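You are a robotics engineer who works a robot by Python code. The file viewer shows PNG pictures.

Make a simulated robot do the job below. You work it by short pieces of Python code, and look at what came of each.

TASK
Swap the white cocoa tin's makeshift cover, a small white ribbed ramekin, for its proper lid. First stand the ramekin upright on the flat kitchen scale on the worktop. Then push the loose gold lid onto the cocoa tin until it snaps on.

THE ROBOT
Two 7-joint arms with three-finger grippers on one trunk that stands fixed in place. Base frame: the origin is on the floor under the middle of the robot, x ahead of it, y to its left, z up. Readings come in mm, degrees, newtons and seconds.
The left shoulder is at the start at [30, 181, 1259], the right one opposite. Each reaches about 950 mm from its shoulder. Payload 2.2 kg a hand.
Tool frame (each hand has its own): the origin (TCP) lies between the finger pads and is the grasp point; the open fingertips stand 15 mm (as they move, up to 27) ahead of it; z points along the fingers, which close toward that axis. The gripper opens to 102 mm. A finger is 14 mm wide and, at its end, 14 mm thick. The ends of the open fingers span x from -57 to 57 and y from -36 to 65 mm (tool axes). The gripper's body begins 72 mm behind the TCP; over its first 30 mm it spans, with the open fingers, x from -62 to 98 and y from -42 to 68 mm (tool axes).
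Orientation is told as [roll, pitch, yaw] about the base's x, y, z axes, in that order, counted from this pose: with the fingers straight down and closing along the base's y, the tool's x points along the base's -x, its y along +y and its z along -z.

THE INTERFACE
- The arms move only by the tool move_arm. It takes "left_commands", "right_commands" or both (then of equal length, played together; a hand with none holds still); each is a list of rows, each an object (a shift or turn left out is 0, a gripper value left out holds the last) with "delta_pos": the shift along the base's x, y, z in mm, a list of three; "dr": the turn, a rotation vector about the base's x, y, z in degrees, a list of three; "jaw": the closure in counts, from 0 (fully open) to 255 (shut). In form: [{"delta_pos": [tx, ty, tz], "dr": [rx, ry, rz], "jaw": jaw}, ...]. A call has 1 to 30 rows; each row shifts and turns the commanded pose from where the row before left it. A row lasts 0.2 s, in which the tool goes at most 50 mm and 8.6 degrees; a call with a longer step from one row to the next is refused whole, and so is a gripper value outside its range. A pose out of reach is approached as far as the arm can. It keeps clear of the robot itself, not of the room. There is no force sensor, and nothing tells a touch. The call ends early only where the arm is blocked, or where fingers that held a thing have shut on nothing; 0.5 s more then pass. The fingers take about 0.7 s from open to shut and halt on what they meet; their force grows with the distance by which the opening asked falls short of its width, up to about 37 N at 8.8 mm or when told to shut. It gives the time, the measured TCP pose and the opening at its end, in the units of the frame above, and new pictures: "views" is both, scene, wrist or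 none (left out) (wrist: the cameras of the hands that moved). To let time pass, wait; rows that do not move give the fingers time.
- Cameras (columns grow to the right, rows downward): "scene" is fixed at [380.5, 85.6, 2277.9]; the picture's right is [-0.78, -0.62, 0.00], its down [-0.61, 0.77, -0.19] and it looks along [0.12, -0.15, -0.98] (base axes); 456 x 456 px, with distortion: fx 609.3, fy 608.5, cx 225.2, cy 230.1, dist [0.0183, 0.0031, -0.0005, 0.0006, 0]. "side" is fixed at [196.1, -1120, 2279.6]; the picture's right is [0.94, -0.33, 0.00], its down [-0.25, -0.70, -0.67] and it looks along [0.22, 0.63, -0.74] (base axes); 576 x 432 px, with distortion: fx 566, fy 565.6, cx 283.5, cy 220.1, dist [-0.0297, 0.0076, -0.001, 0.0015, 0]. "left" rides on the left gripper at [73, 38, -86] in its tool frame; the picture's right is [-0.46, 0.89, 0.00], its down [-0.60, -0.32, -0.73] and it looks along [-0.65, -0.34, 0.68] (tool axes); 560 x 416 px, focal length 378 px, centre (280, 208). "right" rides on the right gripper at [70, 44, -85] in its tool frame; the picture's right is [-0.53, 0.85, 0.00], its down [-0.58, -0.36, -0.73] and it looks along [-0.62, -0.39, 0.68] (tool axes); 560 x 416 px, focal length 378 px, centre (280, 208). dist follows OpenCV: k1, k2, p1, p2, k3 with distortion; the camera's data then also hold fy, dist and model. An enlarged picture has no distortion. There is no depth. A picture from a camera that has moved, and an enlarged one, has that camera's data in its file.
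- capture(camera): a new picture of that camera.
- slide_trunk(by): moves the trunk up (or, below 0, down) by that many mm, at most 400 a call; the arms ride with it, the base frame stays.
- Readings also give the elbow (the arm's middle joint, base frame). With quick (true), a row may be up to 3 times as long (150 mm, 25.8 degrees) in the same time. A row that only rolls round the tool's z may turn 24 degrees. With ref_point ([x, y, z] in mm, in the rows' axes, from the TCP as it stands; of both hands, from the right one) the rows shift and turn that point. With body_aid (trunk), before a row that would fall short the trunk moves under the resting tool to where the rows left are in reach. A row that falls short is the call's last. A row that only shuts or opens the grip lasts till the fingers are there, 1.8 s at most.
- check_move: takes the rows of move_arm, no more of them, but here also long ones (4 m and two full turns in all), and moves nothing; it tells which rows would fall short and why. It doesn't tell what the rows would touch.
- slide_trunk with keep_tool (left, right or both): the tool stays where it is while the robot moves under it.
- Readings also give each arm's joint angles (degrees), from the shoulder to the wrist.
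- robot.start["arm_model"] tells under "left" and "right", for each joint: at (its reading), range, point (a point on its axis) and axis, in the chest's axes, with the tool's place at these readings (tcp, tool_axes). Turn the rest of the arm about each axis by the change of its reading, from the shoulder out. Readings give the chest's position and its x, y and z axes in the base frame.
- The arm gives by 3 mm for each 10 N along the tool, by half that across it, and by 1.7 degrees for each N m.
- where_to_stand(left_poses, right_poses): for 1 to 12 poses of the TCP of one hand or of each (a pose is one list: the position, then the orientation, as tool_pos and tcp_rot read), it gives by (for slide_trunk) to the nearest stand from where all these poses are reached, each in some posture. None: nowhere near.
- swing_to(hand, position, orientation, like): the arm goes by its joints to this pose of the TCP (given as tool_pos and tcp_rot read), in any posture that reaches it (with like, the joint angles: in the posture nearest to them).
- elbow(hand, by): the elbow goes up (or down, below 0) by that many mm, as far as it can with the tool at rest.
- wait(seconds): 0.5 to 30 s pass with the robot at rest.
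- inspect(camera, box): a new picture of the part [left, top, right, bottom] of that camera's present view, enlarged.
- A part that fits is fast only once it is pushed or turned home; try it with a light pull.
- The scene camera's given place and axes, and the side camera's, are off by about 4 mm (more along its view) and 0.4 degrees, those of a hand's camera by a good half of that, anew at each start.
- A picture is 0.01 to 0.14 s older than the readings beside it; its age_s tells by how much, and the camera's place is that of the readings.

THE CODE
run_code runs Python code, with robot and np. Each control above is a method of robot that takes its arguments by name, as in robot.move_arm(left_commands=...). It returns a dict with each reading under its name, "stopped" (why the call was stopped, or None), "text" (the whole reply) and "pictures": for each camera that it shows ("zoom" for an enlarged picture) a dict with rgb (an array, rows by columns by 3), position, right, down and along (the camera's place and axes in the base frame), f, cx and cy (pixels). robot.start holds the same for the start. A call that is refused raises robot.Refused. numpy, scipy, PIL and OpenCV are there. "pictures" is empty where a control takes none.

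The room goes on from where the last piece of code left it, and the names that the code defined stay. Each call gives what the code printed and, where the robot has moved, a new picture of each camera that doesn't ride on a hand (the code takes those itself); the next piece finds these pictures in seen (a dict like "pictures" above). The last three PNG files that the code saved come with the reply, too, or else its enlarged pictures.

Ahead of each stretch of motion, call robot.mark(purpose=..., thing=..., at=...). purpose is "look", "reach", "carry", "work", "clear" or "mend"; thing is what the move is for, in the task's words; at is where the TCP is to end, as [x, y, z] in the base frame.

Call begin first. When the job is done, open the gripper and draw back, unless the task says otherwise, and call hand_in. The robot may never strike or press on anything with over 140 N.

Request:
begin()

```text
The code runs in /workdir/runs/start0.
time: 0.0
left_tool_pos: [632.9, -10.1, 1297.4]
left_tcp_rot: [0.0, 0.0, -0.1]
left_width: 99.9
left_joint angles: [-24.4, 52.5, -6.5, 55.1, -18.2, 87.5, 26.4]
left_elbow: [309.9, 137.2, 1507.5]
right_tool_pos: [431.9, -396.7, 1249.2]
right_tcp_rot: [0.1, 0.1, 0.0]
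right_width: 99.7
right_joint angles: [17.3, 1.5, 9.7, 98.5, -21.1, 65.4, -9.3]
right_elbow: [105.3, -327.9, 1592.3]
trunk travel left (down, up): [-343.0, 197.0]
chest position: [3.8, -1.8, 1257.0]
chest axes: [[1.0, -0.0002, -0.0031], [0.0002, 1.0, 0.0014], [0.0031, -0.0014, 1.0]]
at 0 s; pictures: scene, side
```

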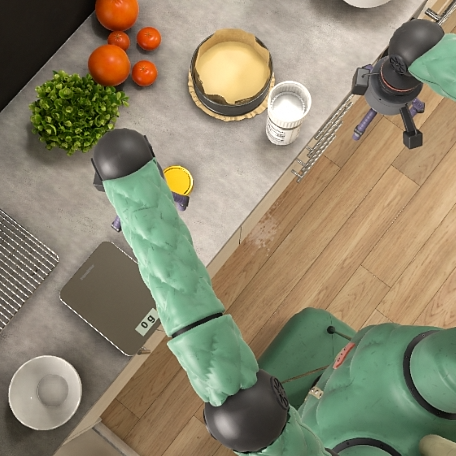

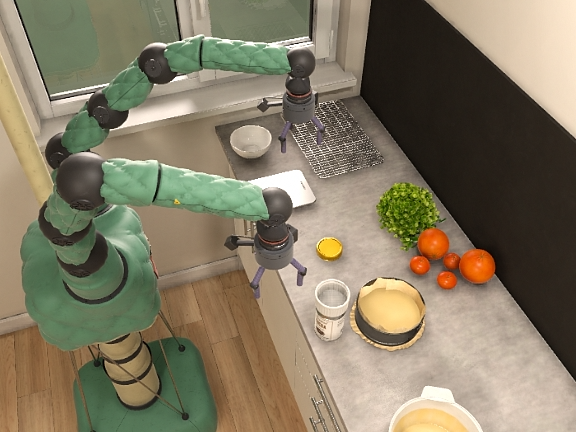

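```python
import numpy as np, cv2
from PIL import Image
print(robot.start.keys())
print(robot.start['text'])
for k,v in robot.start['pictures'].items():
    print(k,{a:b for a,b in v.items() if a!='rgb'})
print(robot.start['arm_model'])
z1=robot.inspect(camera='scene',box=[250,70,330,150])
z2=robot.inspect(camera='side',box=[292,270,372,350])
for z in (z1,z2):
    print(z['text']); print({a:b for a,b in z['pictures']['zoom'].items() if a!='rgb'}, z['pictures']['zoom']['rgb'].shape)
```

```text
dict_keys(['stopped', 'text', 'time', 'left_tool_pos', 'left_tcp_rot', 'left_width', 'left_joint angles', 'left_elbow', 'right_tool_pos', 'right_tcp_rot', 'right_width', 'right_joint angles', 'right_elbow', 'trunk travel left (down, up)', 'chest position', 'chest axes', 'pictures', 'arm_model'])
time: 0.0
left_tool_pos: [632.9, -10.1, 1297.4]
left_tcp_rot: [0.0, 0.0, -0.1]
left_width: 99.9
left_joint angles: [-24.4, 52.5, -6.5, 55.1, -18.2, 87.5, 26.4]
left_elbow: [309.9, 137.2, 1507.5]
right_tool_pos: [431.9, -396.7, 1249.2]
right_tcp_rot: [0.1, 0.1, 0.0]
right_width: 99.7
right_joint angles: [17.3, 1.5, 9.7, 98.5, -21.1, 65.4, -9.3]
right_elbow: [105.3, -327.9, 1592.3]
trunk travel left (down, up): [-343.0, 197.0]
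chest position: [3.8, -1.8, 1257.0]
chest axes: [[1.0, -0.0002, -0.0031], [0.0002, 1.0, 0.0014], [0.0031, -0.0014, 1.0]]
scene {'position': array([ 380.5,   85.6, 2277.9]), 'right': array([-0.7811, -0.6244,  0.    ]), 'down': array([-0.6129,  0.7668, -0.1908]), 'along': array([ 0.1191, -0.149 , -0.9816]), 'f': 609.3, 'cx': 225.2, 'cy': 230.1, 'fy': 608.5, 'dist': array([ 0.0183,  0.0031, -0.0005,  0.0006,  0.    ]), 'model': 'radial', 'age_s': 0.033}
right {'position': array([ 362.7, -353.3, 1336.2]), 'right': array([5.355e-01, 8.446e-01, 7.000e-04]), 'down': array([ 0.5762, -0.366 ,  0.7308]), 'along': array([ 0.6175, -0.3909, -0.6826]), 'f': 378.0, 'cx': 280.0, 'cy': 208.0, 'age_s': 0.044}
left {'position': array([ 560.9,   27. , 1382.5]), 'right': array([ 0.467 ,  0.8843, -0.0019]), 'down': array([ 0.6051, -0.318 ,  0.7299]), 'along': array([ 0.6448, -0.342 , -0.6836]), 'f': 378.0, 'cx': 280.0, 'cy': 208.0, 'age_s': 0.054}
side {'position': array([  196.1, -1120. ,  2279.6]), 'right': array([ 0.943 , -0.3328,  0.    ]), 'down': array([-0.2469, -0.6995, -0.6706]), 'along': array([ 0.2232,  0.6324, -0.7418]), 'f': 566.0, 'cx': 283.5, 'cy': 220.1, 'fy': 565.6, 'dist': array([-0.0297,  0.0076, -0.001 ,  0.0015,  0.    ]), 'model': 'radial', 'age_s': 0.024}
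{'left': {'at': [-24.36, 52.46, -6.51, 55.06, -18.2, 87.54, 26.44], 'range': [[-129.0, 129.0], [-84.0, 118.0], [-26.0, 95.0], [2.0, 147.0], [-164.0, 164.0], [-115.0, 115.0], [-172.0, 172.0]], 'point': [[26.5, 125.3, -156.1], [26.0, 183.0, 1.2], [160.8, 164.7, 129.8], [307.1, 137.8, 249.7], [412.5, 98.5, 281.6], [622.7, -6.2, 273.0], [623.1, -6.4, 203.0]], 'axis': [[-0.003, 0.3442, 0.9389], [0.4134, 0.8553, -0.3122], [0.4134, 0.8553, -0.3122], [0.4134, 0.8553, -0.3122], [-0.8944, 0.4458, 0.037], [0.4461, 0.895, -0.0001], [-0.0052, 0.0027, 1.0]], 'slides': [False, False, False, False, False, False, False], 'tcp': [623.9, -6.9, 44.5], 'tool_axes': [[-1.0, 0.001, -0.0052], [0.001, 1.0, -0.0027], [0.0052, -0.0027, -1.0]]}, 'right': {'at': [17.33, 1.51, 9.75, 98.55, -21.07, 65.39, -9.29], 'range': [[-129.0, 129.0], [-84.0, 118.0], [-26.0, 95.0], [2.0, 147.0], [-164.0, 164.0], [-115.0, 115.0], [-172.0, 172.0]], 'point': [[26.5, -122.3, -155.8], [26.0, -179.5, 1.7], [30.2, -244.8, 177.1], [100.2, -325.7, 335.3], [211.9, -357.8, 322.2], [423.2, -392.5, 225.5], [423.6, -392.6, 155.5]], 'axis': [[0.003, 0.3416, -0.9398], [0.2968, 0.8972, 0.3271], [0.2968, 0.8972, 0.3271], [0.2968, 0.8972, 0.3271], [0.8995, -0.1476, -0.4114], [0.1616, 0.9869, -0.0007], [0.0053, -0.0015, -1.0]], 'slides': [False, False, False, False, False, False, False], 'tcp': [424.5, -392.9, -3.0], 'tool_axes': [[-1.0, 0.0001, -0.0053], [0.0001, 1.0, -0.0016], [0.0053, -0.0015, -1.0]]}}
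5.70 times; it has an f, cx and cy of its own
{'position': array([ 380.5,   85.6, 2277.9]), 'right': array([-0.7811, -0.6244,  0.    ]), 'down': array([-0.6129,  0.7668, -0.1908]), 'along': array([ 0.1191, -0.149 , -0.9816]), 'f': 3473.3, 'cx': -141.1, 'cy': 912.4, 'age_s': 0.033} (456, 456, 3)
5.41 times; it has an f, cx and cy of its own
{'position': array([  196.1, -1120. ,  2279.6]), 'right': array([ 0.943 , -0.3328,  0.    ]), 'down': array([-0.2469, -0.6995, -0.6706]), 'along': array([ 0.2232,  0.6324, -0.7418]), 'f': 3063.4, 'cx': 24.9, 'cy': -270.4, 'age_s': 0.024} (435, 576, 3)
at 0 s; pictures: 002_zoom.png, 003_zoom.png
```

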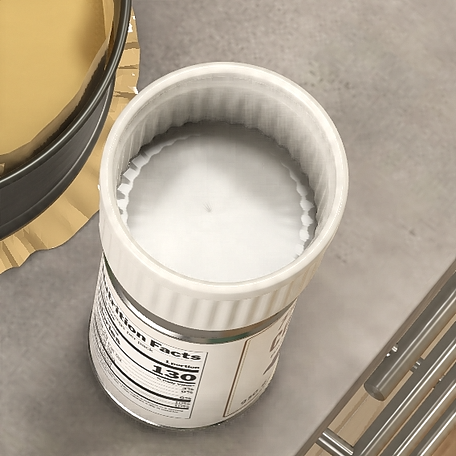

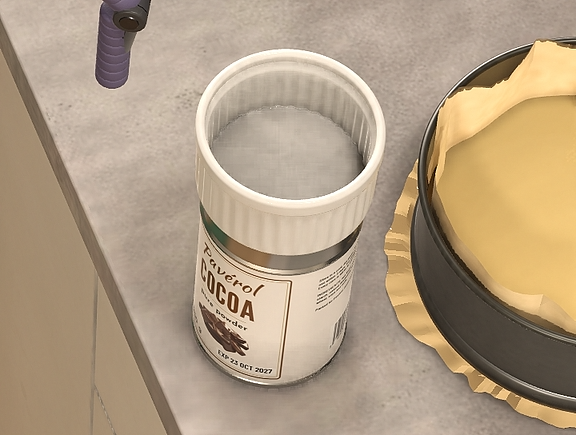

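```python
z3=robot.inspect(camera='scene',box=[138,142,218,222])
z4=robot.inspect(camera='side',box=[290,210,370,290])
Image.fromarray(np.hstack([robot.start['pictures']['left']['rgb'],robot.start['pictures']['right']['rgb']])).save('hands.png')
Image.fromarray(z3['pictures']['zoom']['rgb']).save('z3.png')
Image.fromarray(z4['pictures']['zoom']['rgb']).save('z4.png')
```

```text
at 0 s; pictures: hands.png, z3.png, z4.png
```

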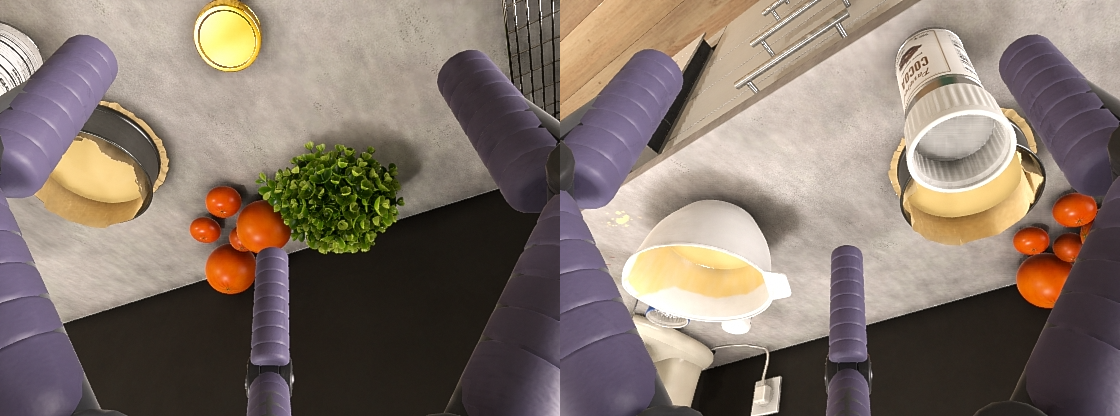

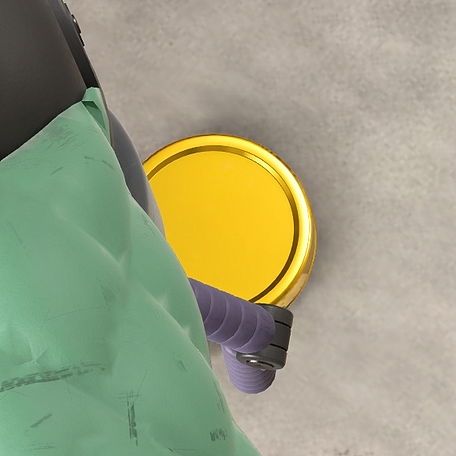

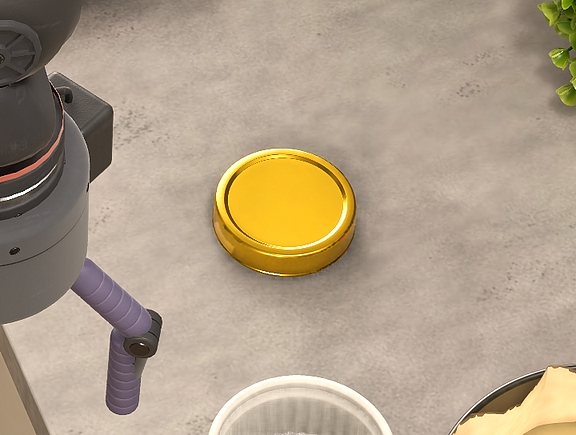

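```python
z5=robot.inspect(camera='scene',box=[45,225,185,365])
z6=robot.inspect(camera='side',box=[220,140,340,230])
```

```text
at 0 s; pictures: 006_zoom.png, 007_zoom.png
```

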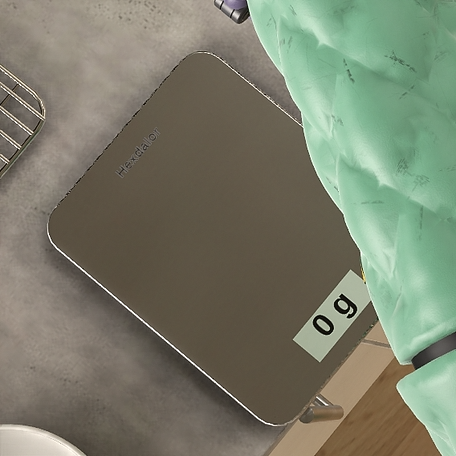

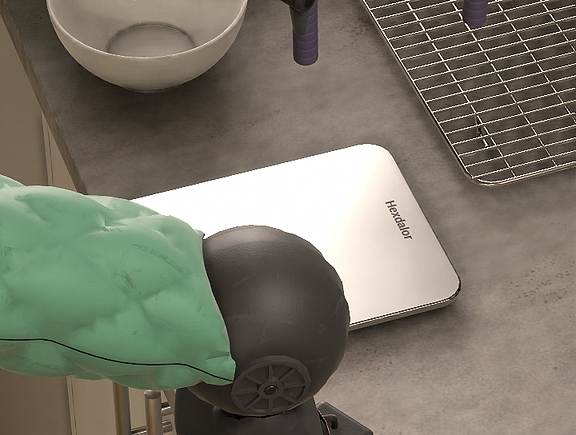

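```python
def ray(p,u,v):
    x=(u-p['cx'])/p['f']; y=(v-p['cy'])/p.get('fy',p['f'])
    if 'dist' in p and p.get('dist') is not None:
        x,y=cv2.undistortPoints(np.array([[[x,y]]],float),np.eye(3),np.array(p['dist']))[0,0]
    d=np.array(p['along'])+x*np.array(p['right'])+y*np.array(p['down'])
    return np.array(p['position'],float),d/np.linalg.norm(d)
def proj(p,P):
    P=np.atleast_2d(P)-p['position']
    z=P@p['along']; x=P@p['right']/z; y=P@p['down']/z
    if 'dist' in p and p.get('dist') is not None:
        k1,k2,p1,p2,k3=p['dist']; r2=x*x+y*y; s=1+k1*r2+k2*r2**2+k3*r2**3
        x,y=x*s+2*p1*x*y+p2*(r2+2*x*x), y*s+p1*(r2+2*y*y)+2*p2*x*y
    return np.stack([p['cx']+p['f']*x,p['cy']+p.get('fy',p['f'])*y],1)
def onz(p,u,v,z):
    o,d=ray(p,u,v); return o+d*(z-o[2])/d[2]
def tri(*obs):
    A=np.zeros((3,3));b=np.zeros(3);R=[]
    for p,u,v in obs:
        o,d=ray(p,u,v);M=np.eye(3)-np.outer(d,d);A+=M;b+=M@o;R.append((o,M))
    X=np.linalg.solve(A,b)
    return X.round(1),[round(np.linalg.norm(M@(X-o)),1) for o,M in R]
Z=lambda z:z['pictures']['zoom']
z7=robot.inspect(camera='right',box=[300,15,490,205])
z8=robot.inspect(camera='left',box=[178,0,278,80])
for z in (z7,z8): print({a:b for a,b in Z(z).items() if a!='rgb'},Z(z)['rgb'].shape)
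print('ramekin rim',tri((Z(z1),224,177),(Z(z2),290,130)))
print('lid',tri((Z(z3),220,223),(Z(z4),286,202)))
print('scale corners',tri((Z(z5),42,229),(Z(z6),381,139)),tri((Z(z5),197,44),(Z(z6),468,293)))
```

```text
{'position': array([ 362.7, -353.3, 1336.2]), 'right': array([5.355e-01, 8.446e-01, 7.000e-04]), 'down': array([ 0.5762, -0.366 ,  0.7308]), 'along': array([ 0.6175, -0.3909, -0.6826]), 'f': 827.6, 'cx': 28.2, 'cy': 422.6, 'age_s': 0.044} (416, 560, 3)
{'position': array([ 560.9,   27. , 1382.5]), 'right': array([ 0.467 ,  0.8843, -0.0019]), 'down': array([ 0.6051, -0.318 ,  0.7299]), 'along': array([ 0.6448, -0.342 , -0.6836]), 'f': 1965.5, 'cx': 550.4, 'cy': 1081.6, 'age_s': 0.054} (416, 560, 3)
ramekin rim (array([ 588. , -388. , 1094.1]), [np.float64(2.3), np.float64(2.3)])
lid (array([ 695.4, -135.5,  947. ]), [np.float64(2.8), np.float64(2.8)])
scale corners (array([732.6, 224.9, 946.8]), [np.float64(3.6), np.float64(3.6)]) (array([735.7,  64.6, 942. ]), [np.float64(3.0), np.float64(3.0)])
at 0 s; pictures: 008_zoom.png, 009_zoom.png
```

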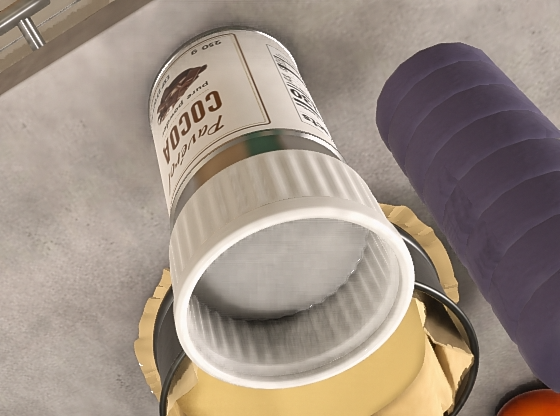

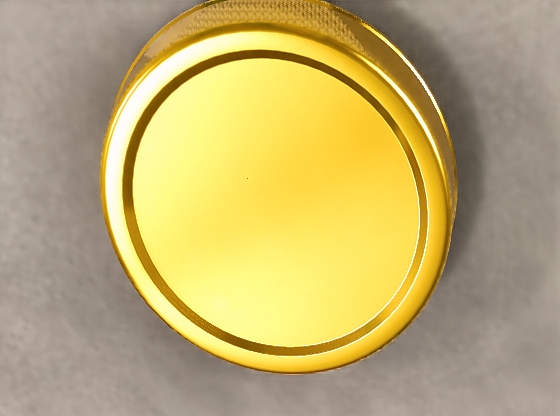

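```python
from scipy.optimize import least_squares
def fitc(obs,x0,fix=None):
    # obs: [(pic, pts)], horizontal circle x,y,z,r
    fix=fix or {}
    def full(q):
        q=np.array(q,float)
        for k,v in fix.items(): q[k]=v
        return q
    def res(q):
        q=full(q);r=[]
        for p,pts in obs:
            for u,v in pts:
                X=onz(p,u,v,q[2]); r.append(np.hypot(X[0]-q[0],X[1]-q[1])-q[3])
        return r
    s=least_squares(res,x0); return full(s.x).round(1),np.round(np.sqrt(np.mean(s.fun**2)),2)
def circ(c,n=180):
    t=np.linspace(0,2*np.pi,n); return np.stack([c[0]+c[3]*np.cos(t),c[1]+c[3]*np.sin(t),np.full(n,c[2])],1)
def overlay(p,cs,s=2,pts=None):
    im=cv2.resize(np.ascontiguousarray(p['rgb']).astype(np.uint8),None,fx=s,fy=s,interpolation=cv2.INTER_CUBIC)
    cols=[(255,0,0),(0,160,255),(0,200,0),(255,0,255),(0,0,255),(0,0,0)]
    for i,c in enumerate(cs):
        for u,v in proj(p,circ(c,90)): cv2.circle(im,(int(round((u+.5)*s-.5)),int(round((v+.5)*s-.5))),1,cols[i%6],-1)
    if pts is not None:
        for u,v in proj(p,np.array(pts,float)): cv2.drawMarker(im,(int(round((u+.5)*s-.5)),int(round((v+.5)*s-.5))),(255,0,0),cv2.MARKER_CROSS,10,1)
    return im
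rim1=[(225,62),(348,175),(99,195),(222,292),(300,88),(135,97),(320,249)]
rim2=[(290,48),(385,130),(196,125),(290,212)]
rim7=[(415,275),(173,310),(310,203),(285,389)]
for o in ([(Z(z1),rim1),(Z(z2),rim2)],[(Z(z1),rim1),(Z(z7),rim7)],[(Z(z2),rim2),(Z(z7),rim7)],[(Z(z1),rim1),(Z(z2),rim2),(Z(z7),rim7)]):
    print(fitc(o,[588,-388,1094,42]))
# lid's inner circle (outer edge of dark ring)
l8=[(265,49),(122,190),(428,220),(285,356)]
l4=[(223,198),(344,202),(283,155),(285,248)]
l3=[(215,144),(301,222),(265,293)]
for o in ([(Z(z8),l8),(Z(z4),l4)],[(Z(z8),l8),(Z(z3),l3)],[(Z(z8),l8),(Z(z4),l4),(Z(z3),l3)]):
    print(fitc(o,[695,-135,947,35]))
rim,_=fitc([(Z(z1),rim1),(Z(z2),rim2),(Z(z7),rim7)],[588,-388,1094,42])
cs=[rim,[rim[0],rim[1],rim[2]-42,39],[rim[0],rim[1],925,38]]
for n,z in (('a',z1),('b',z2),('c',z7)): Image.fromarray(overlay(Z(z),cs)).save(n+'.png')
```

```text
(array([ 588.9, -387.9, 1094.6,   44.8]), np.float64(1.8))
(array([ 589.8, -385. , 1087.9,   46. ]), np.float64(5.39))
(array([ 591.8, -377.5, 1080.2,   46. ]), np.float64(1.36))
(array([ 588.9, -384.6, 1089.2,   45.7]), np.float64(4.69))
(array([ 700.4, -119.8,  927.2,   34.6]), np.float64(1.14))
(array([ 724.2, -143.6,  854.6,   40.3]), np.float64(1.24))
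(array([ 700.7, -124.2,  931.2,   36. ]), np.float64(4.8))
at 0 s; pictures: a.png, b.png, c.png
```

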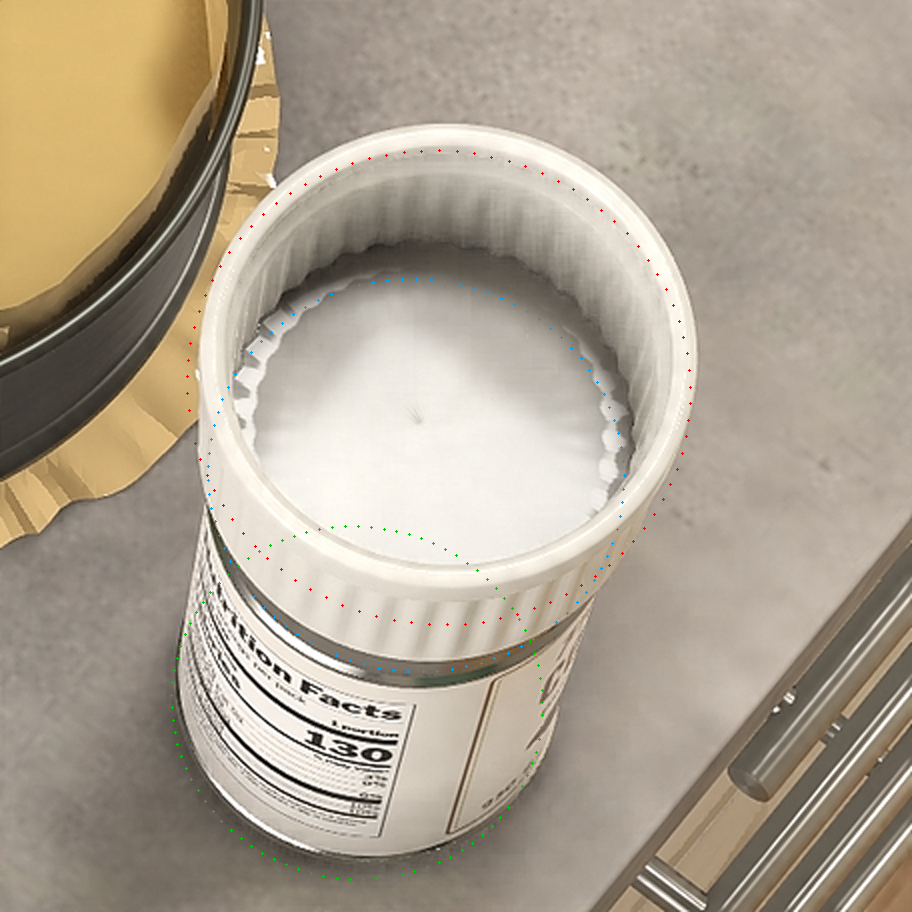

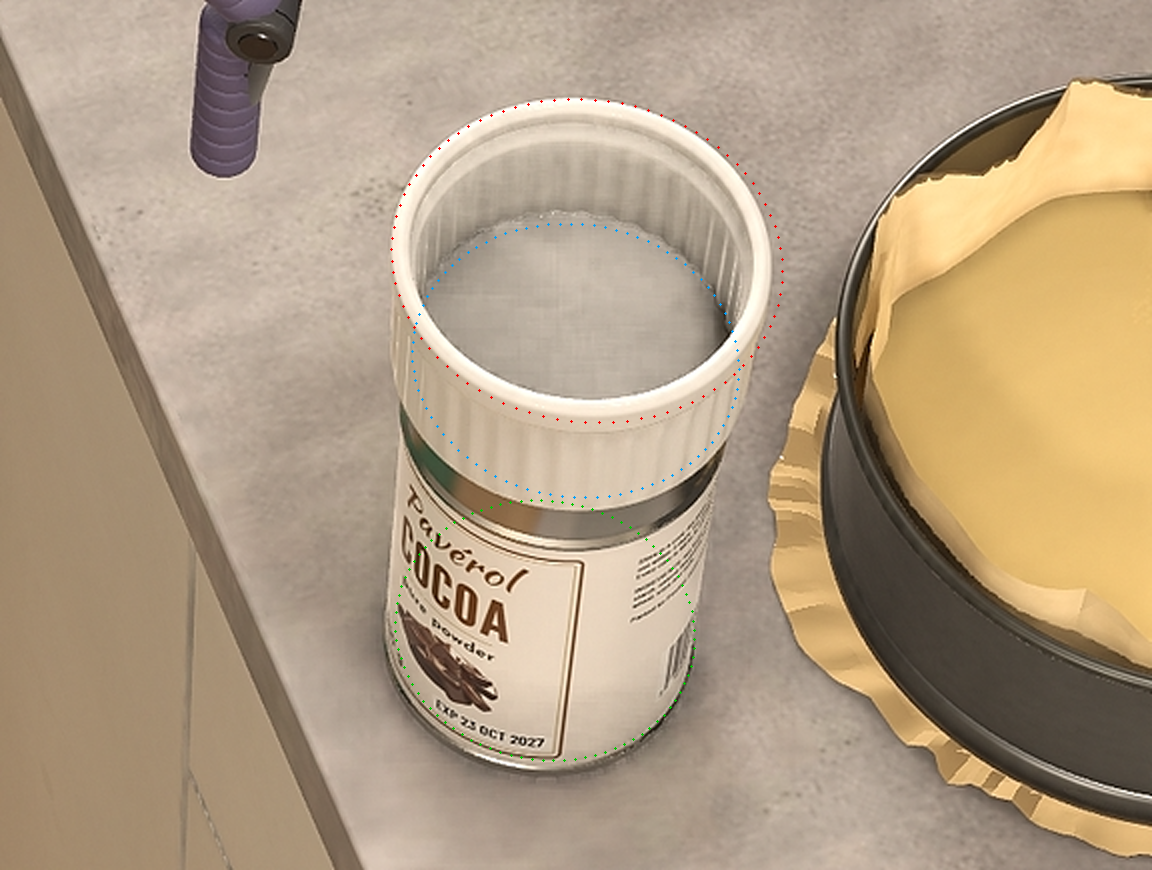

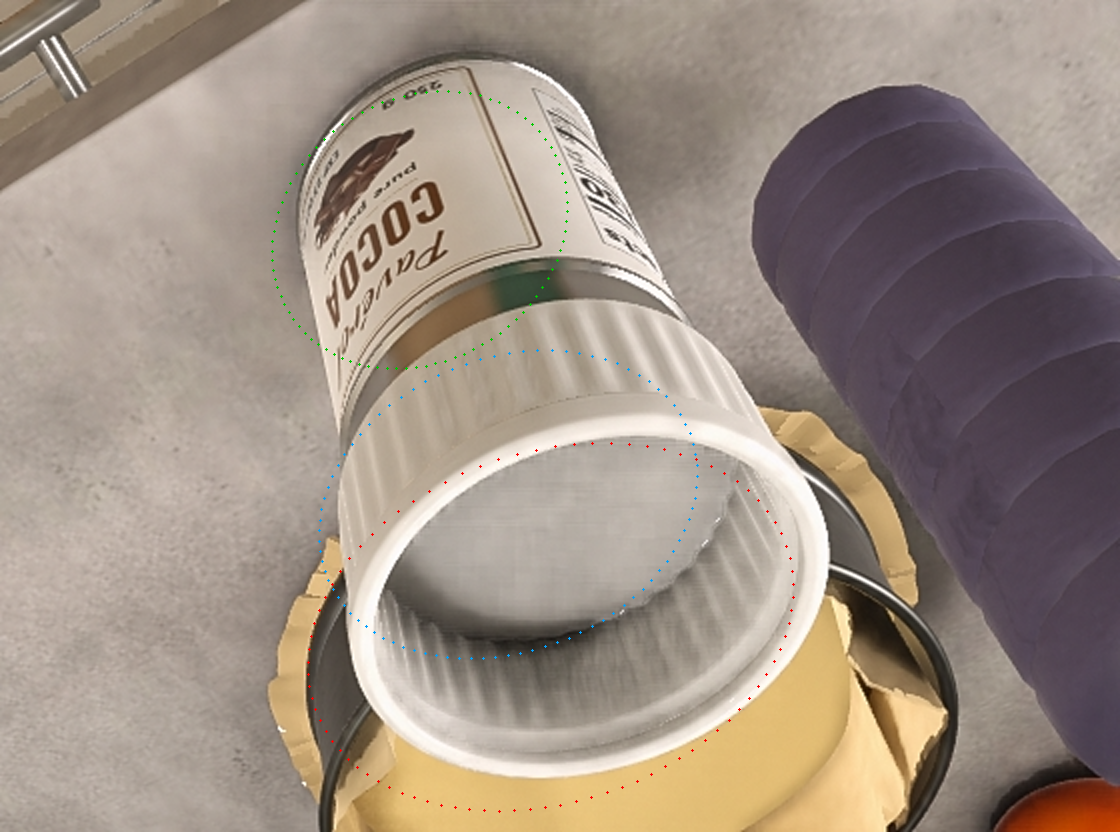

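```python
tiles={}
def grab(cam,boxes): 
    return [Z(robot.inspect(camera=cam,box=b)) for b in boxes]
tiles['scene']=grab('scene',[[l,t,l+152,t+152] for l,t in [(0,0),(140,0),(280,0),(0,140),(140,120),(0,290)]])
tiles['side']=grab('side',[[l,t,l+192,t+144] for l,t in [(210,90),(260,190),(384,190),(290,288),(384,288)]])
tiles['left']=grab('left',[[0,0,280,208],[280,0,560,208],[40,120,320,328]])
tiles['right']=grab('right',[[0,20,280,228],[280,0,560,208],[140,160,420,368]])
def ortho(ps,z,x0=480,x1=1150,y0=-900,y1=500,res=1.0):
    xs=np.arange(x0,x1,res); ys=np.arange(y0,y1,res)
    Y,X=np.meshgrid(ys,xs)
    P=np.stack([X.ravel(),Y.ravel(),np.full(X.size,z)],1)
    out=np.zeros(X.shape+(3,),np.uint8)
    for p in ps:
        uv=proj(p,P).astype(np.float32).reshape(X.shape+(2,))
        front=((P-p['position'])@p['along']>10).reshape(X.shape)
        h,w=p['rgb'].shape[:2]
        m=(uv[...,0]>1)&(uv[...,0]<w-2)&(uv[...,1]>1)&(uv[...,1]<h-2)&front
        im=cv2.remap(np.ascontiguousarray(p['rgb']).astype(np.uint8),uv[...,0],uv[...,1],cv2.INTER_LINEAR)
        out[m]=im[m]
    return out
orth={k:ortho(v,915) for k,v in tiles.items()}
Image.fromarray(np.vstack([orth['scene'],orth['side']])).save('a.png')
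Image.fromarray(np.vstack([orth['left'],orth['right']])).save('b.png')
```

```text
at 0 s; pictures: a.png, b.png
```

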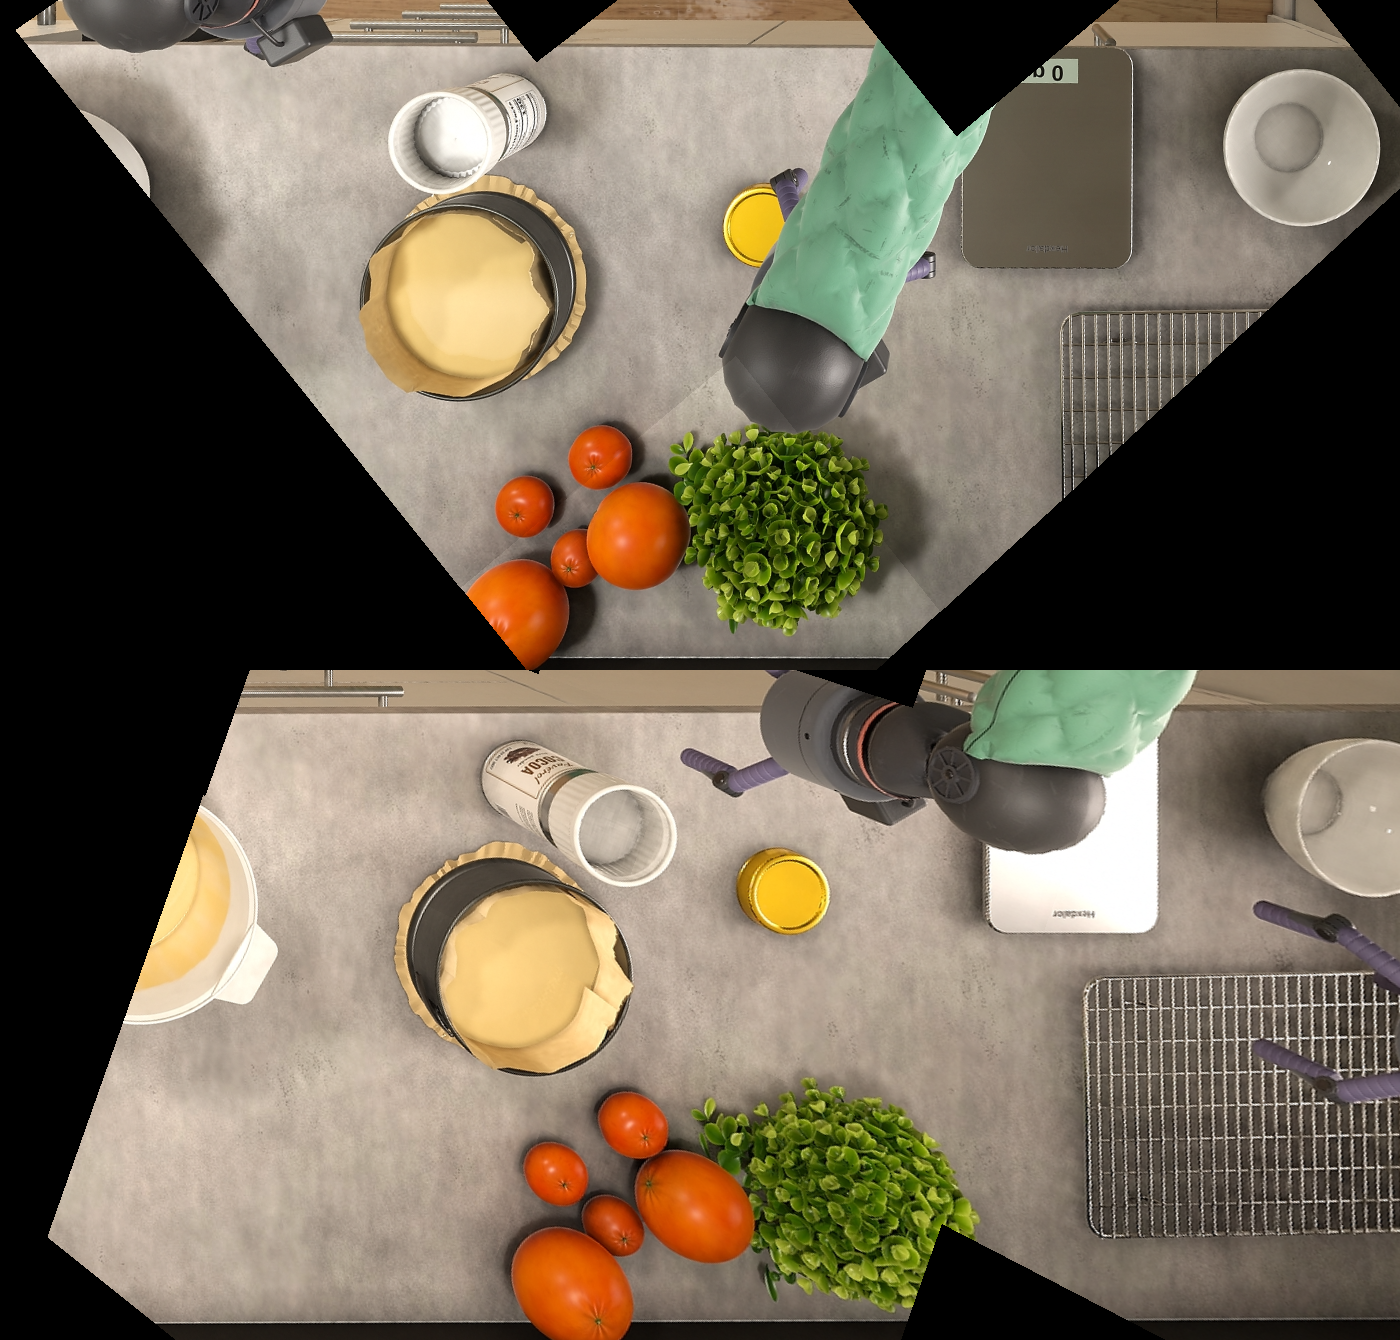

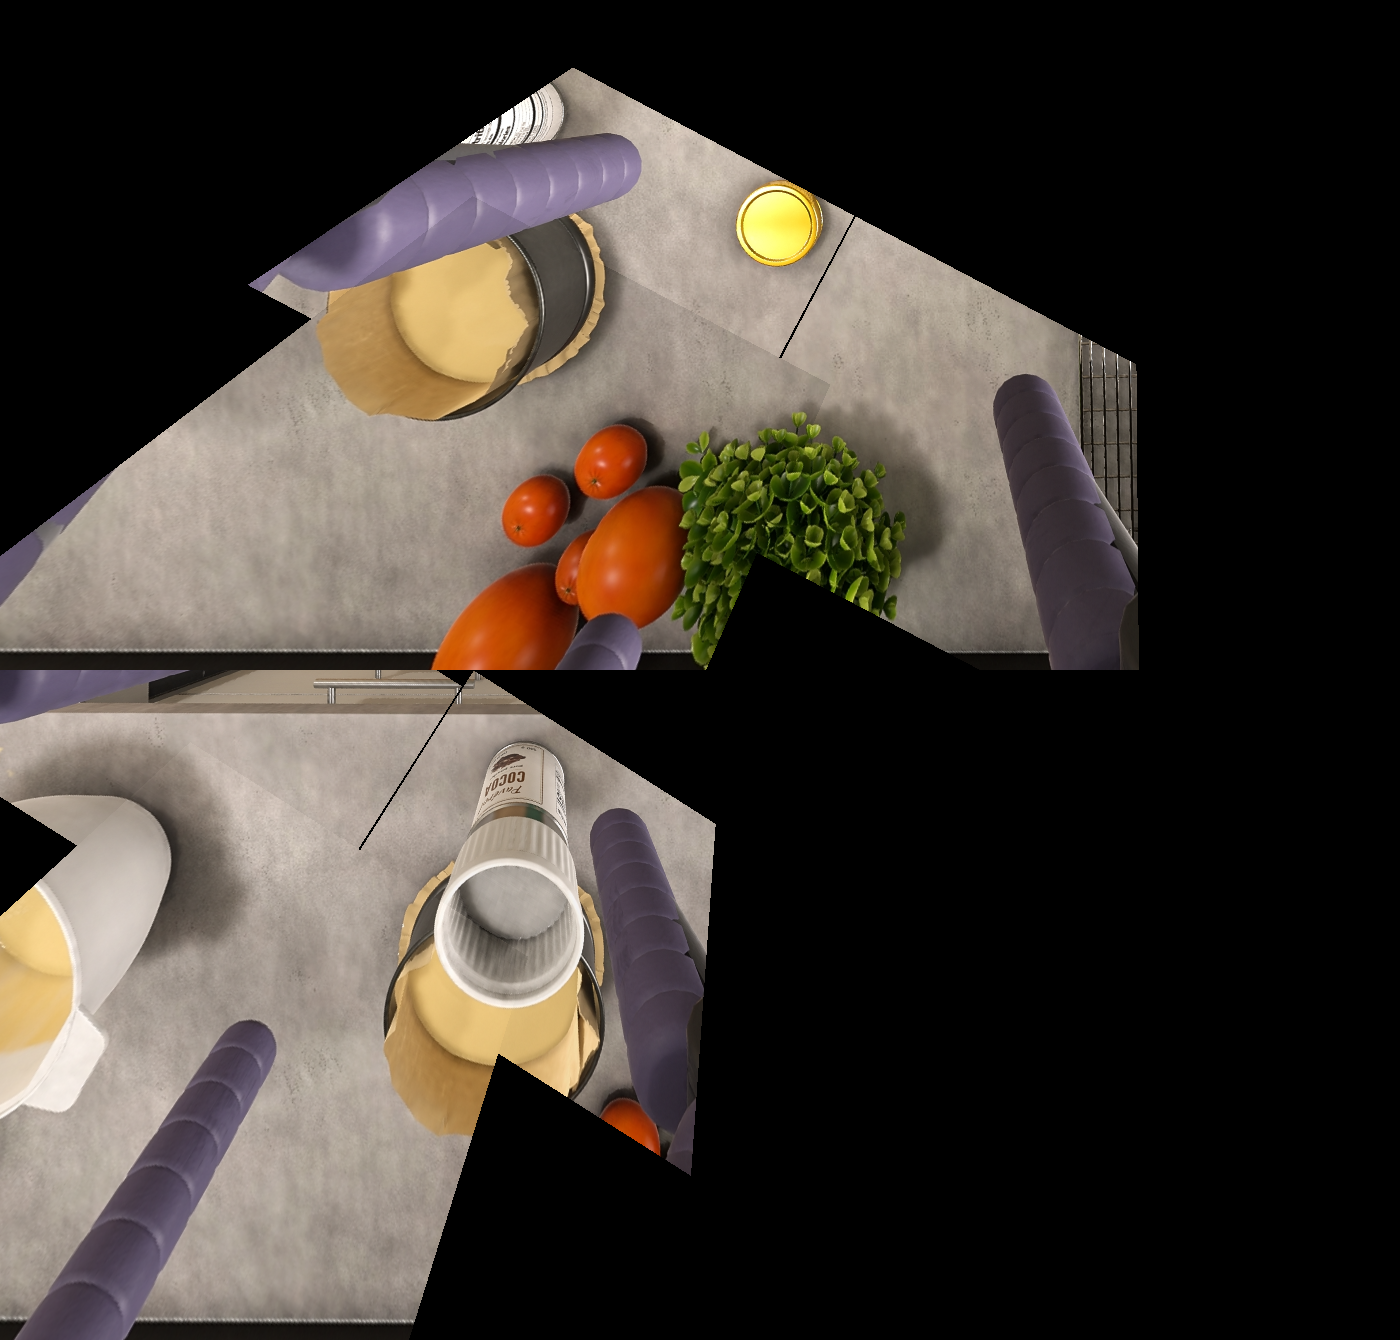

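```python
from scipy.spatial.transform import Rotation as Rot
import itertools
def prep(im):
    g=cv2.cvtColor(im,cv2.COLOR_RGB2GRAY).astype(np.float32)
    hsv=cv2.cvtColor(im,cv2.COLOR_RGB2HSV)
    lg=np.log(g+5)
    hp=cv2.GaussianBlur(lg,(0,0),1.2)-cv2.GaussianBlur(lg,(0,0),6)
    m=(hsv[...,1]<55)&(g>70)&(g<225)&(np.abs(hp)<0.12)&(im[...,2]<=im[...,0].astype(int)+3)
    return hp,m
def match(oa,ob,half=22,srch=26,step=24,thr=0.55):
    ha,ma=prep(oa);hb,mb=prep(ob);out=[]
    H,W=ha.shape
    for r in range(half+srch,H-half-srch,step):
        for c in range(half+srch,W-half-srch,step):
            if ma[r-half:r+half+1,c-half:c+half+1].mean()<0.995 or mb[r-half:r+half+1,c-half:c+half+1].mean()<0.8: continue
            R=cv2.matchTemplate(hb[r-half-srch:r+half+srch+1,c-half-srch:c+half+srch+1],ha[r-half:r+half+1,c-half:c+half+1],cv2.TM_CCOEFF_NORMED)
            _,mx,_,(j,i)=cv2.minMaxLoc(R)
            if mx<thr or i in(0,2*srch) or j in (0,2*srch): continue
            di=0.5*(R[i-1,j]-R[i+1,j])/(R[i-1,j]-2*mx+R[i+1,j]); dj=0.5*(R[i,j-1]-R[i,j+1])/(R[i,j-1]-2*mx+R[i,j+1])
            out.append((480+r,-900+c,480+r+i+di-srch,-900+c+j+dj-srch,mx))
    return np.array(out)
M={}
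for a,b in itertools.combinations(orth,2):
    m=match(orth[a],orth[b])
    if len(m)>6:
        Hm,inl=cv2.findHomography(m[:,:2],m[:,2:4],cv2.RANSAC,1.2)
        m=m[inl.ravel()>0]
    M[a,b]=m
    print(a,b,len(m),np.median(m[:,2:4]-m[:,:2],0).round(1) if len(m) else '')
cams=list(orth)
pos0={k:tiles[k][0]['position'] for k in cams}
def hit(k,q,xy,z):
    d=np.c_[xy,np.full(len(xy),915.)]-pos0[k]
    d=Rot.from_rotvec(np.radians(q[3:])).apply(d); o=pos0[k]+q[:3]
    return o[:2]+d[:,:2]*((z-o[2])/d[:,2])[:,None]
def res(x):
    q={k:x[6*i:6*i+6] for i,k in enumerate(cams)}; z=x[-1]; r=[]
    for (a,b),m in M.items():
        if len(m): r.append(((hit(a,q[a],m[:,:2],z)-hit(b,q[b],m[:,2:4],z))/0.6).ravel())
    for k in cams:
        s=1 if k in('scene','side') else 0.55
        r.append(q[k][:3]/(3*s)); r.append(q[k][3:]/(0.3*s))
    return np.concatenate(r)
s=least_squares(res,np.r_[np.zeros(24),915.],loss='soft_l1',f_scale=2.5)
cov=np.linalg.inv(s.jac.T@s.jac)
Q={k:s.x[6*i:6*i+6] for i,k in enumerate(cams)}
for i,k in enumerate(cams): print(k,Q[k].round(2),np.sqrt(np.diag(cov))[6*i:6*i+6].round(2))
print('z',s.x[-1],np.sqrt(cov[-1,-1]),'rms',np.sqrt(np.mean(s.fun**2)))
def cor(p,k):
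    p=dict(p);R=Rot.from_rotvec(np.radians(Q[k][3:]))
    p['position']=p['position']+Q[k][:3]
    for a in('right','down','along'): p[a]=R.apply(np.array(p[a]))
    return p
print('rim',fitc([(cor(Z(z1),'scene'),rim1),(cor(Z(z2),'side'),rim2),(cor(Z(z7),'right'),rim7)],[588,-388,1094,42]))
print('lid',fitc([(cor(Z(z8),'left'),l8),(cor(Z(z4),'side'),l4),(cor(Z(z3),'scene'),l3)],[695,-135,947,35]))
print('scale corners',tri((cor(Z(z5),'scene'),42,229),(cor(Z(z6),'side'),381,139)),tri((cor(Z(z5),'scene'),197,44),(cor(Z(z6),'side'),468,293)))
```

```text
scene side 122 [-4.9 12. ]
scene left 58 [-3.9 18.3]
scene right 51 [-3.3 21.2]
side left 152 [-0.8  9.2]
side right 107 [-1.7  6.1]
left right 54 [-1.1 -4. ]
scene [-2.31  2.45 -0.84  0.45  0.01  0.29] [1.67 1.68 1.89 0.05 0.06 0.09]
side [-3.12  0.82 -2.59  0.06 -0.14 -0.14] [1.92 2.1  2.15 0.03 0.04 0.09]
left [ 0.75  0.65  0.42 -0.11  0.02 -0.06] [1.19 1.26 1.13 0.02 0.03 0.09]
right [ 0.81 -1.72  0.58 -0.17  0.12  0.12] [1.11 1.15 1.17 0.04 0.03 0.09]
z 910.969808809272 1.6637593982031573 rms 0.3245855099334671
rim (array([ 591.8, -378.5, 1081.7,   45.4]), np.float64(0.9))
lid (array([ 701.4, -120.3,  929. ,   34.7]), np.float64(0.58))
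scale corners (array([737.8, 240.9, 931.6]), [np.float64(0.7), np.float64(0.7)]) (array([741. ,  78.8, 926.7]), [np.float64(0.9), np.float64(0.9)])
at 0 s; pictures: none, as the robot has not moved
```

```python
P1,P2,P7=cor(Z(z1),'scene'),cor(Z(z2),'side'),cor(Z(z7),'right')
h=lambda L:[(u/2-.25,v/2-.25) for u,v in L]
base=[(P1,h([(178,690),(215,790),(290,845),(380,860),(470,835),(540,765)])),(P2,h([(385,650),(420,722),(480,762),(545,772),(620,752),(680,700)])),(P7,h([(298,190),(330,115),(400,63),(470,50),(540,68),(585,112)]))]
print('base',fitc(base,[591,-378,911,40]),fitc(base,[591,-378,911,40],{2:912}))
rb=[(P1,h([(215,520),(260,595),(330,645),(410,661),(500,648),(570,610)])),(P2,h([(405,415),(440,463),(500,497),(570,510),(650,497),(710,458)])),(P7,h([(350,440),(400,372),(480,320),(570,299),(650,308),(700,335)]))]
print('ram bottom',fitc(rb,[591,-378,1040,40]))
cs=[[591.8,-378.5,1081,44.7],fitc(rb,[591,-378,1040,40])[0],fitc(base,[591,-378,911,40])[0]]
for n,p in (('b',P2),('c',P7)): Image.fromarray(overlay(p,cs)).save(n+'.png')
cs=[[701.4,-120.3,929,34.7],[701.4,-120.3,926,41],[701.4,-120.3,912,42]]
Image.fromarray(np.hstack([overlay(cor(Z(z4),'side'),cs,3)[350:950,550:1150],cv2.resize(overlay(cor(Z(z8),'left'),cs),(808,600))])).save('a.png')
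```

```text
base (array([ 591. , -378.4,  912.5,   39.6]), np.float64(0.57)) (array([ 591.1, -378.3,  912. ,   39.5]), np.float64(0.58))
ram bottom (array([ 591.5, -378.3, 1037.8,   42.5]), np.float64(0.38))
at 0 s; pictures: b.png, c.png, a.png
```

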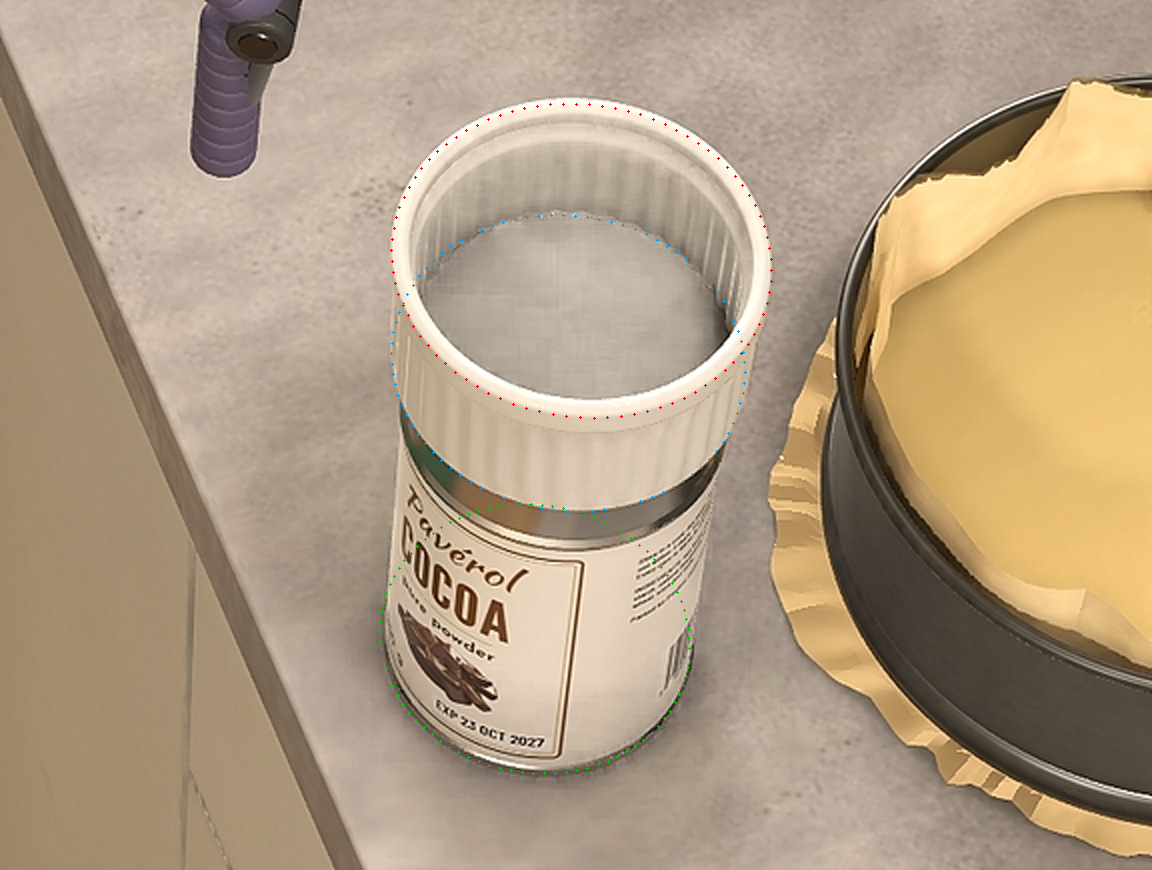

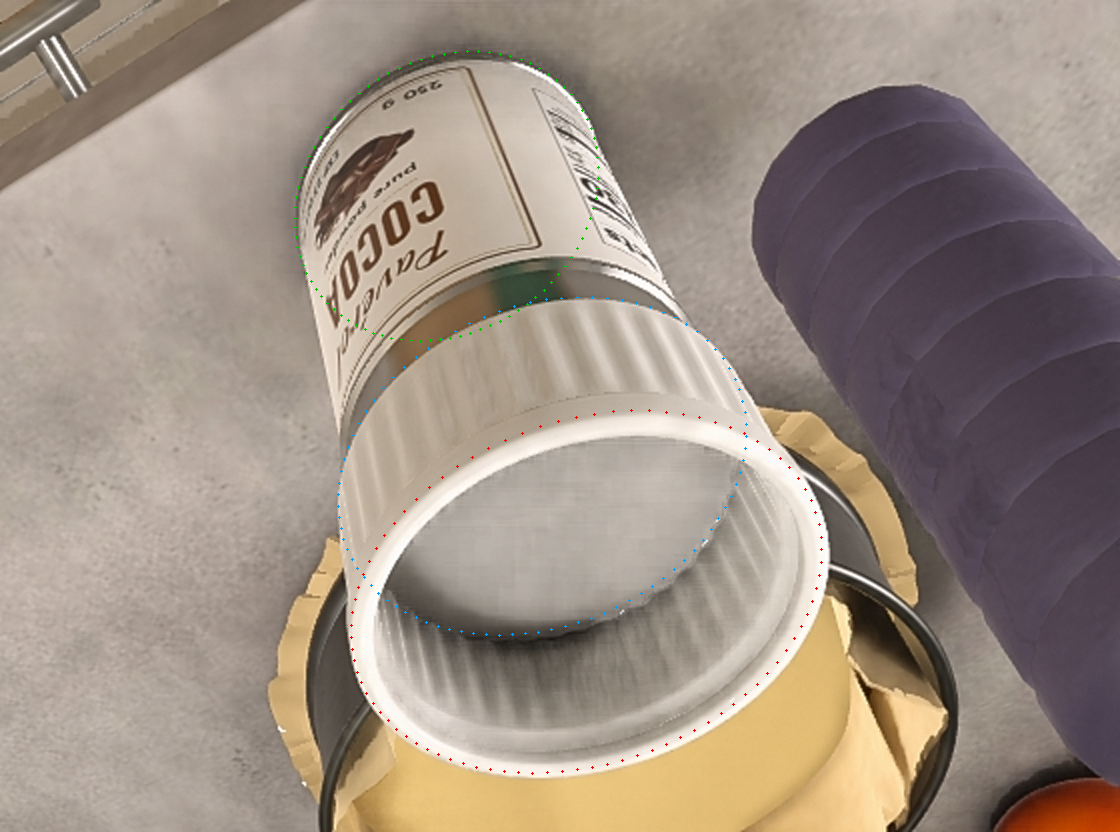

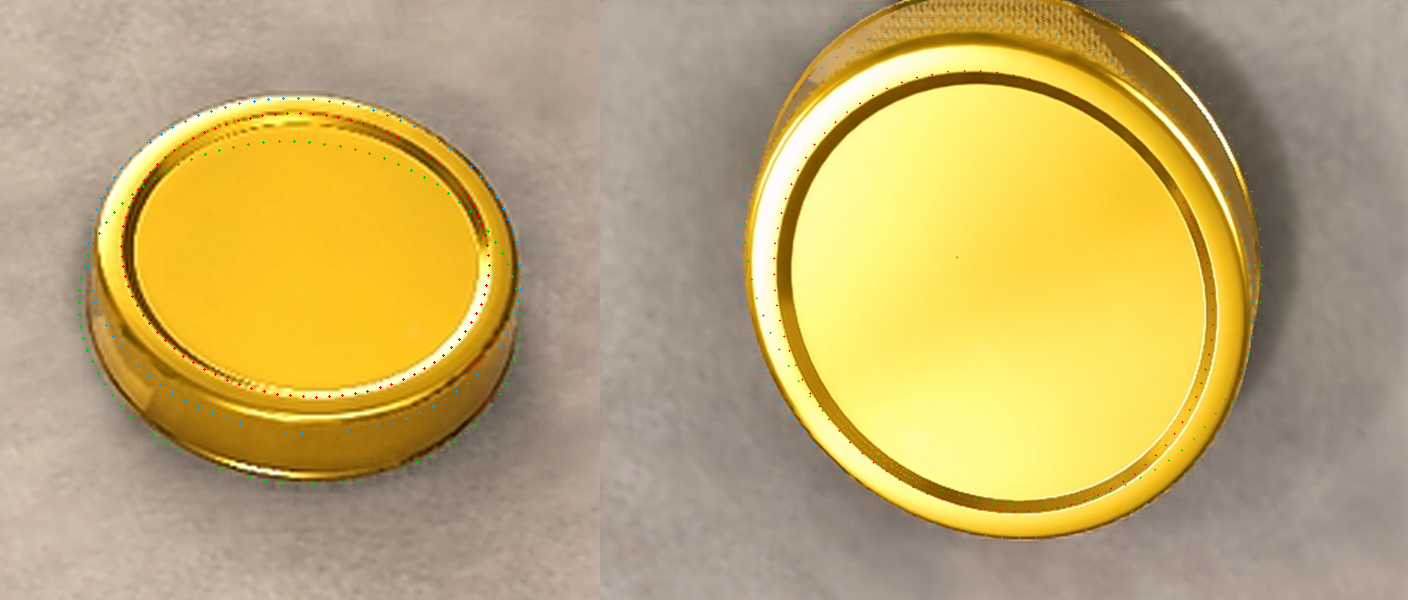

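```python
S=cor(robot.start['pictures']['side'],'side')
print('worktop far end',onz(S,216,123,911),onz(S,360,97,911))
Ps=cor(Z(z5),'scene')
print('scale',[onz(Ps,u,v,929).round(0) for u,v in [(42,229),(197,44),(278,433),(293,339),(320,362),(350,270)]])
print(robot.where_to_stand(right_poses=[[591,-378,1065,0,0,0],[640,160,958,0,0,0],[701,-120,935,0,0,0],[591,-378,1130,0,0,0]])['text'])
D=lambda *a:{'delta_pos':list(a)}
print(robot.check_move(right_commands=[D(159,18,-120),D(0,0,-64),D(0,0,40),D(49,538,-80),D(0,0,-67),D(0,0,70),D(61,-280,-30),D(0,0,-63)],left_commands=[D(-190,370,0)]+[D(0,0,0)]*7)['text'])
zz=robot.inspect(camera='side',box=[20,0,380,200])
```

```text
worktop far end [534.82521337 612.42133471 911.        ] [1130.8884377  581.42062    911.       ]
scale [array([738., 241., 929.]), array([739.,  79., 929.]), array([525., 244., 929.]), array([557., 190., 929.]), array([533., 190., 929.]), array([557., 131., 929.])]
by: None
every row is in reach
at 0 s; pictures: scene, side, 029_zoom.png
```

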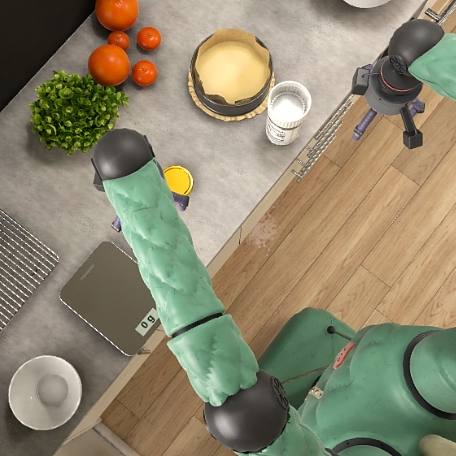

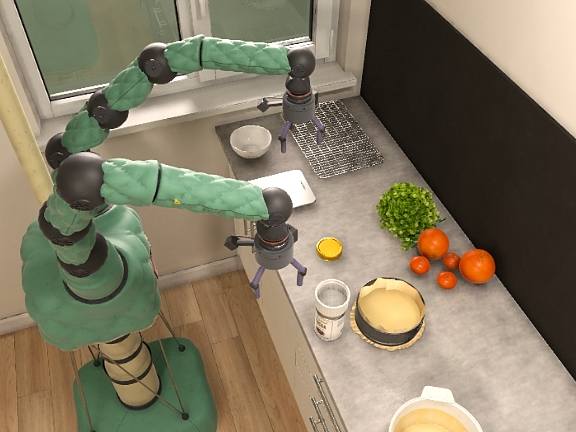

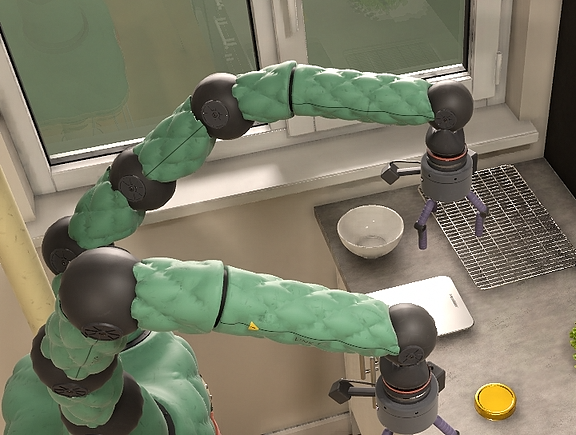

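```python
for p in [[591,-378,1065],[640,160,958],[630,150,958],[620,140,958],[701,-120,935],[591,-378,1130],[640,160,1020]]:
    print(p,robot.where_to_stand(right_poses=[p+[0,0,0]])['text'],'| left',robot.where_to_stand(left_poses=[p+[0,0,0]])['text'])
for dx in (0,15,30,50):
    print(dx,robot.check_move(right_commands=[D(159,18,-120),D(0,0,-64),D(0,0,40),D(49+dx,538,-80),D(0,0,-67),D(0,0,70),D(61,-280,-30),D(0,0,-63)],left_commands=[D(-190,370,0)]+[D(0,0,0)]*7)['text'])
```

```text
[591, -378, 1065] by: 0.0 | left by: None
[640, 160, 958] by: None | left by: 0.0
[630, 150, 958] by: 0.0 | left by: 0.0
[620, 140, 958] by: 0.0 | left by: 0.0
[701, -120, 935] by: -100.0 | left by: None
[591, -378, 1130] by: 100.0 | left by: None
[640, 160, 1020] by: None | left by: 0.0
0 every row is in reach
15 every row is in reach
30 every row is in reach
50 right hand would fall short: row 4, 5, 6, 7 (row 4: the arm is stretched; short by 31.0 mm and 0.0 degrees; the last pose is in reach with the trunk moved by -50.0 mm; with body_aid the robot looks for a place from which the rows are in reach)
at 0 s; pictures: scene, side
```

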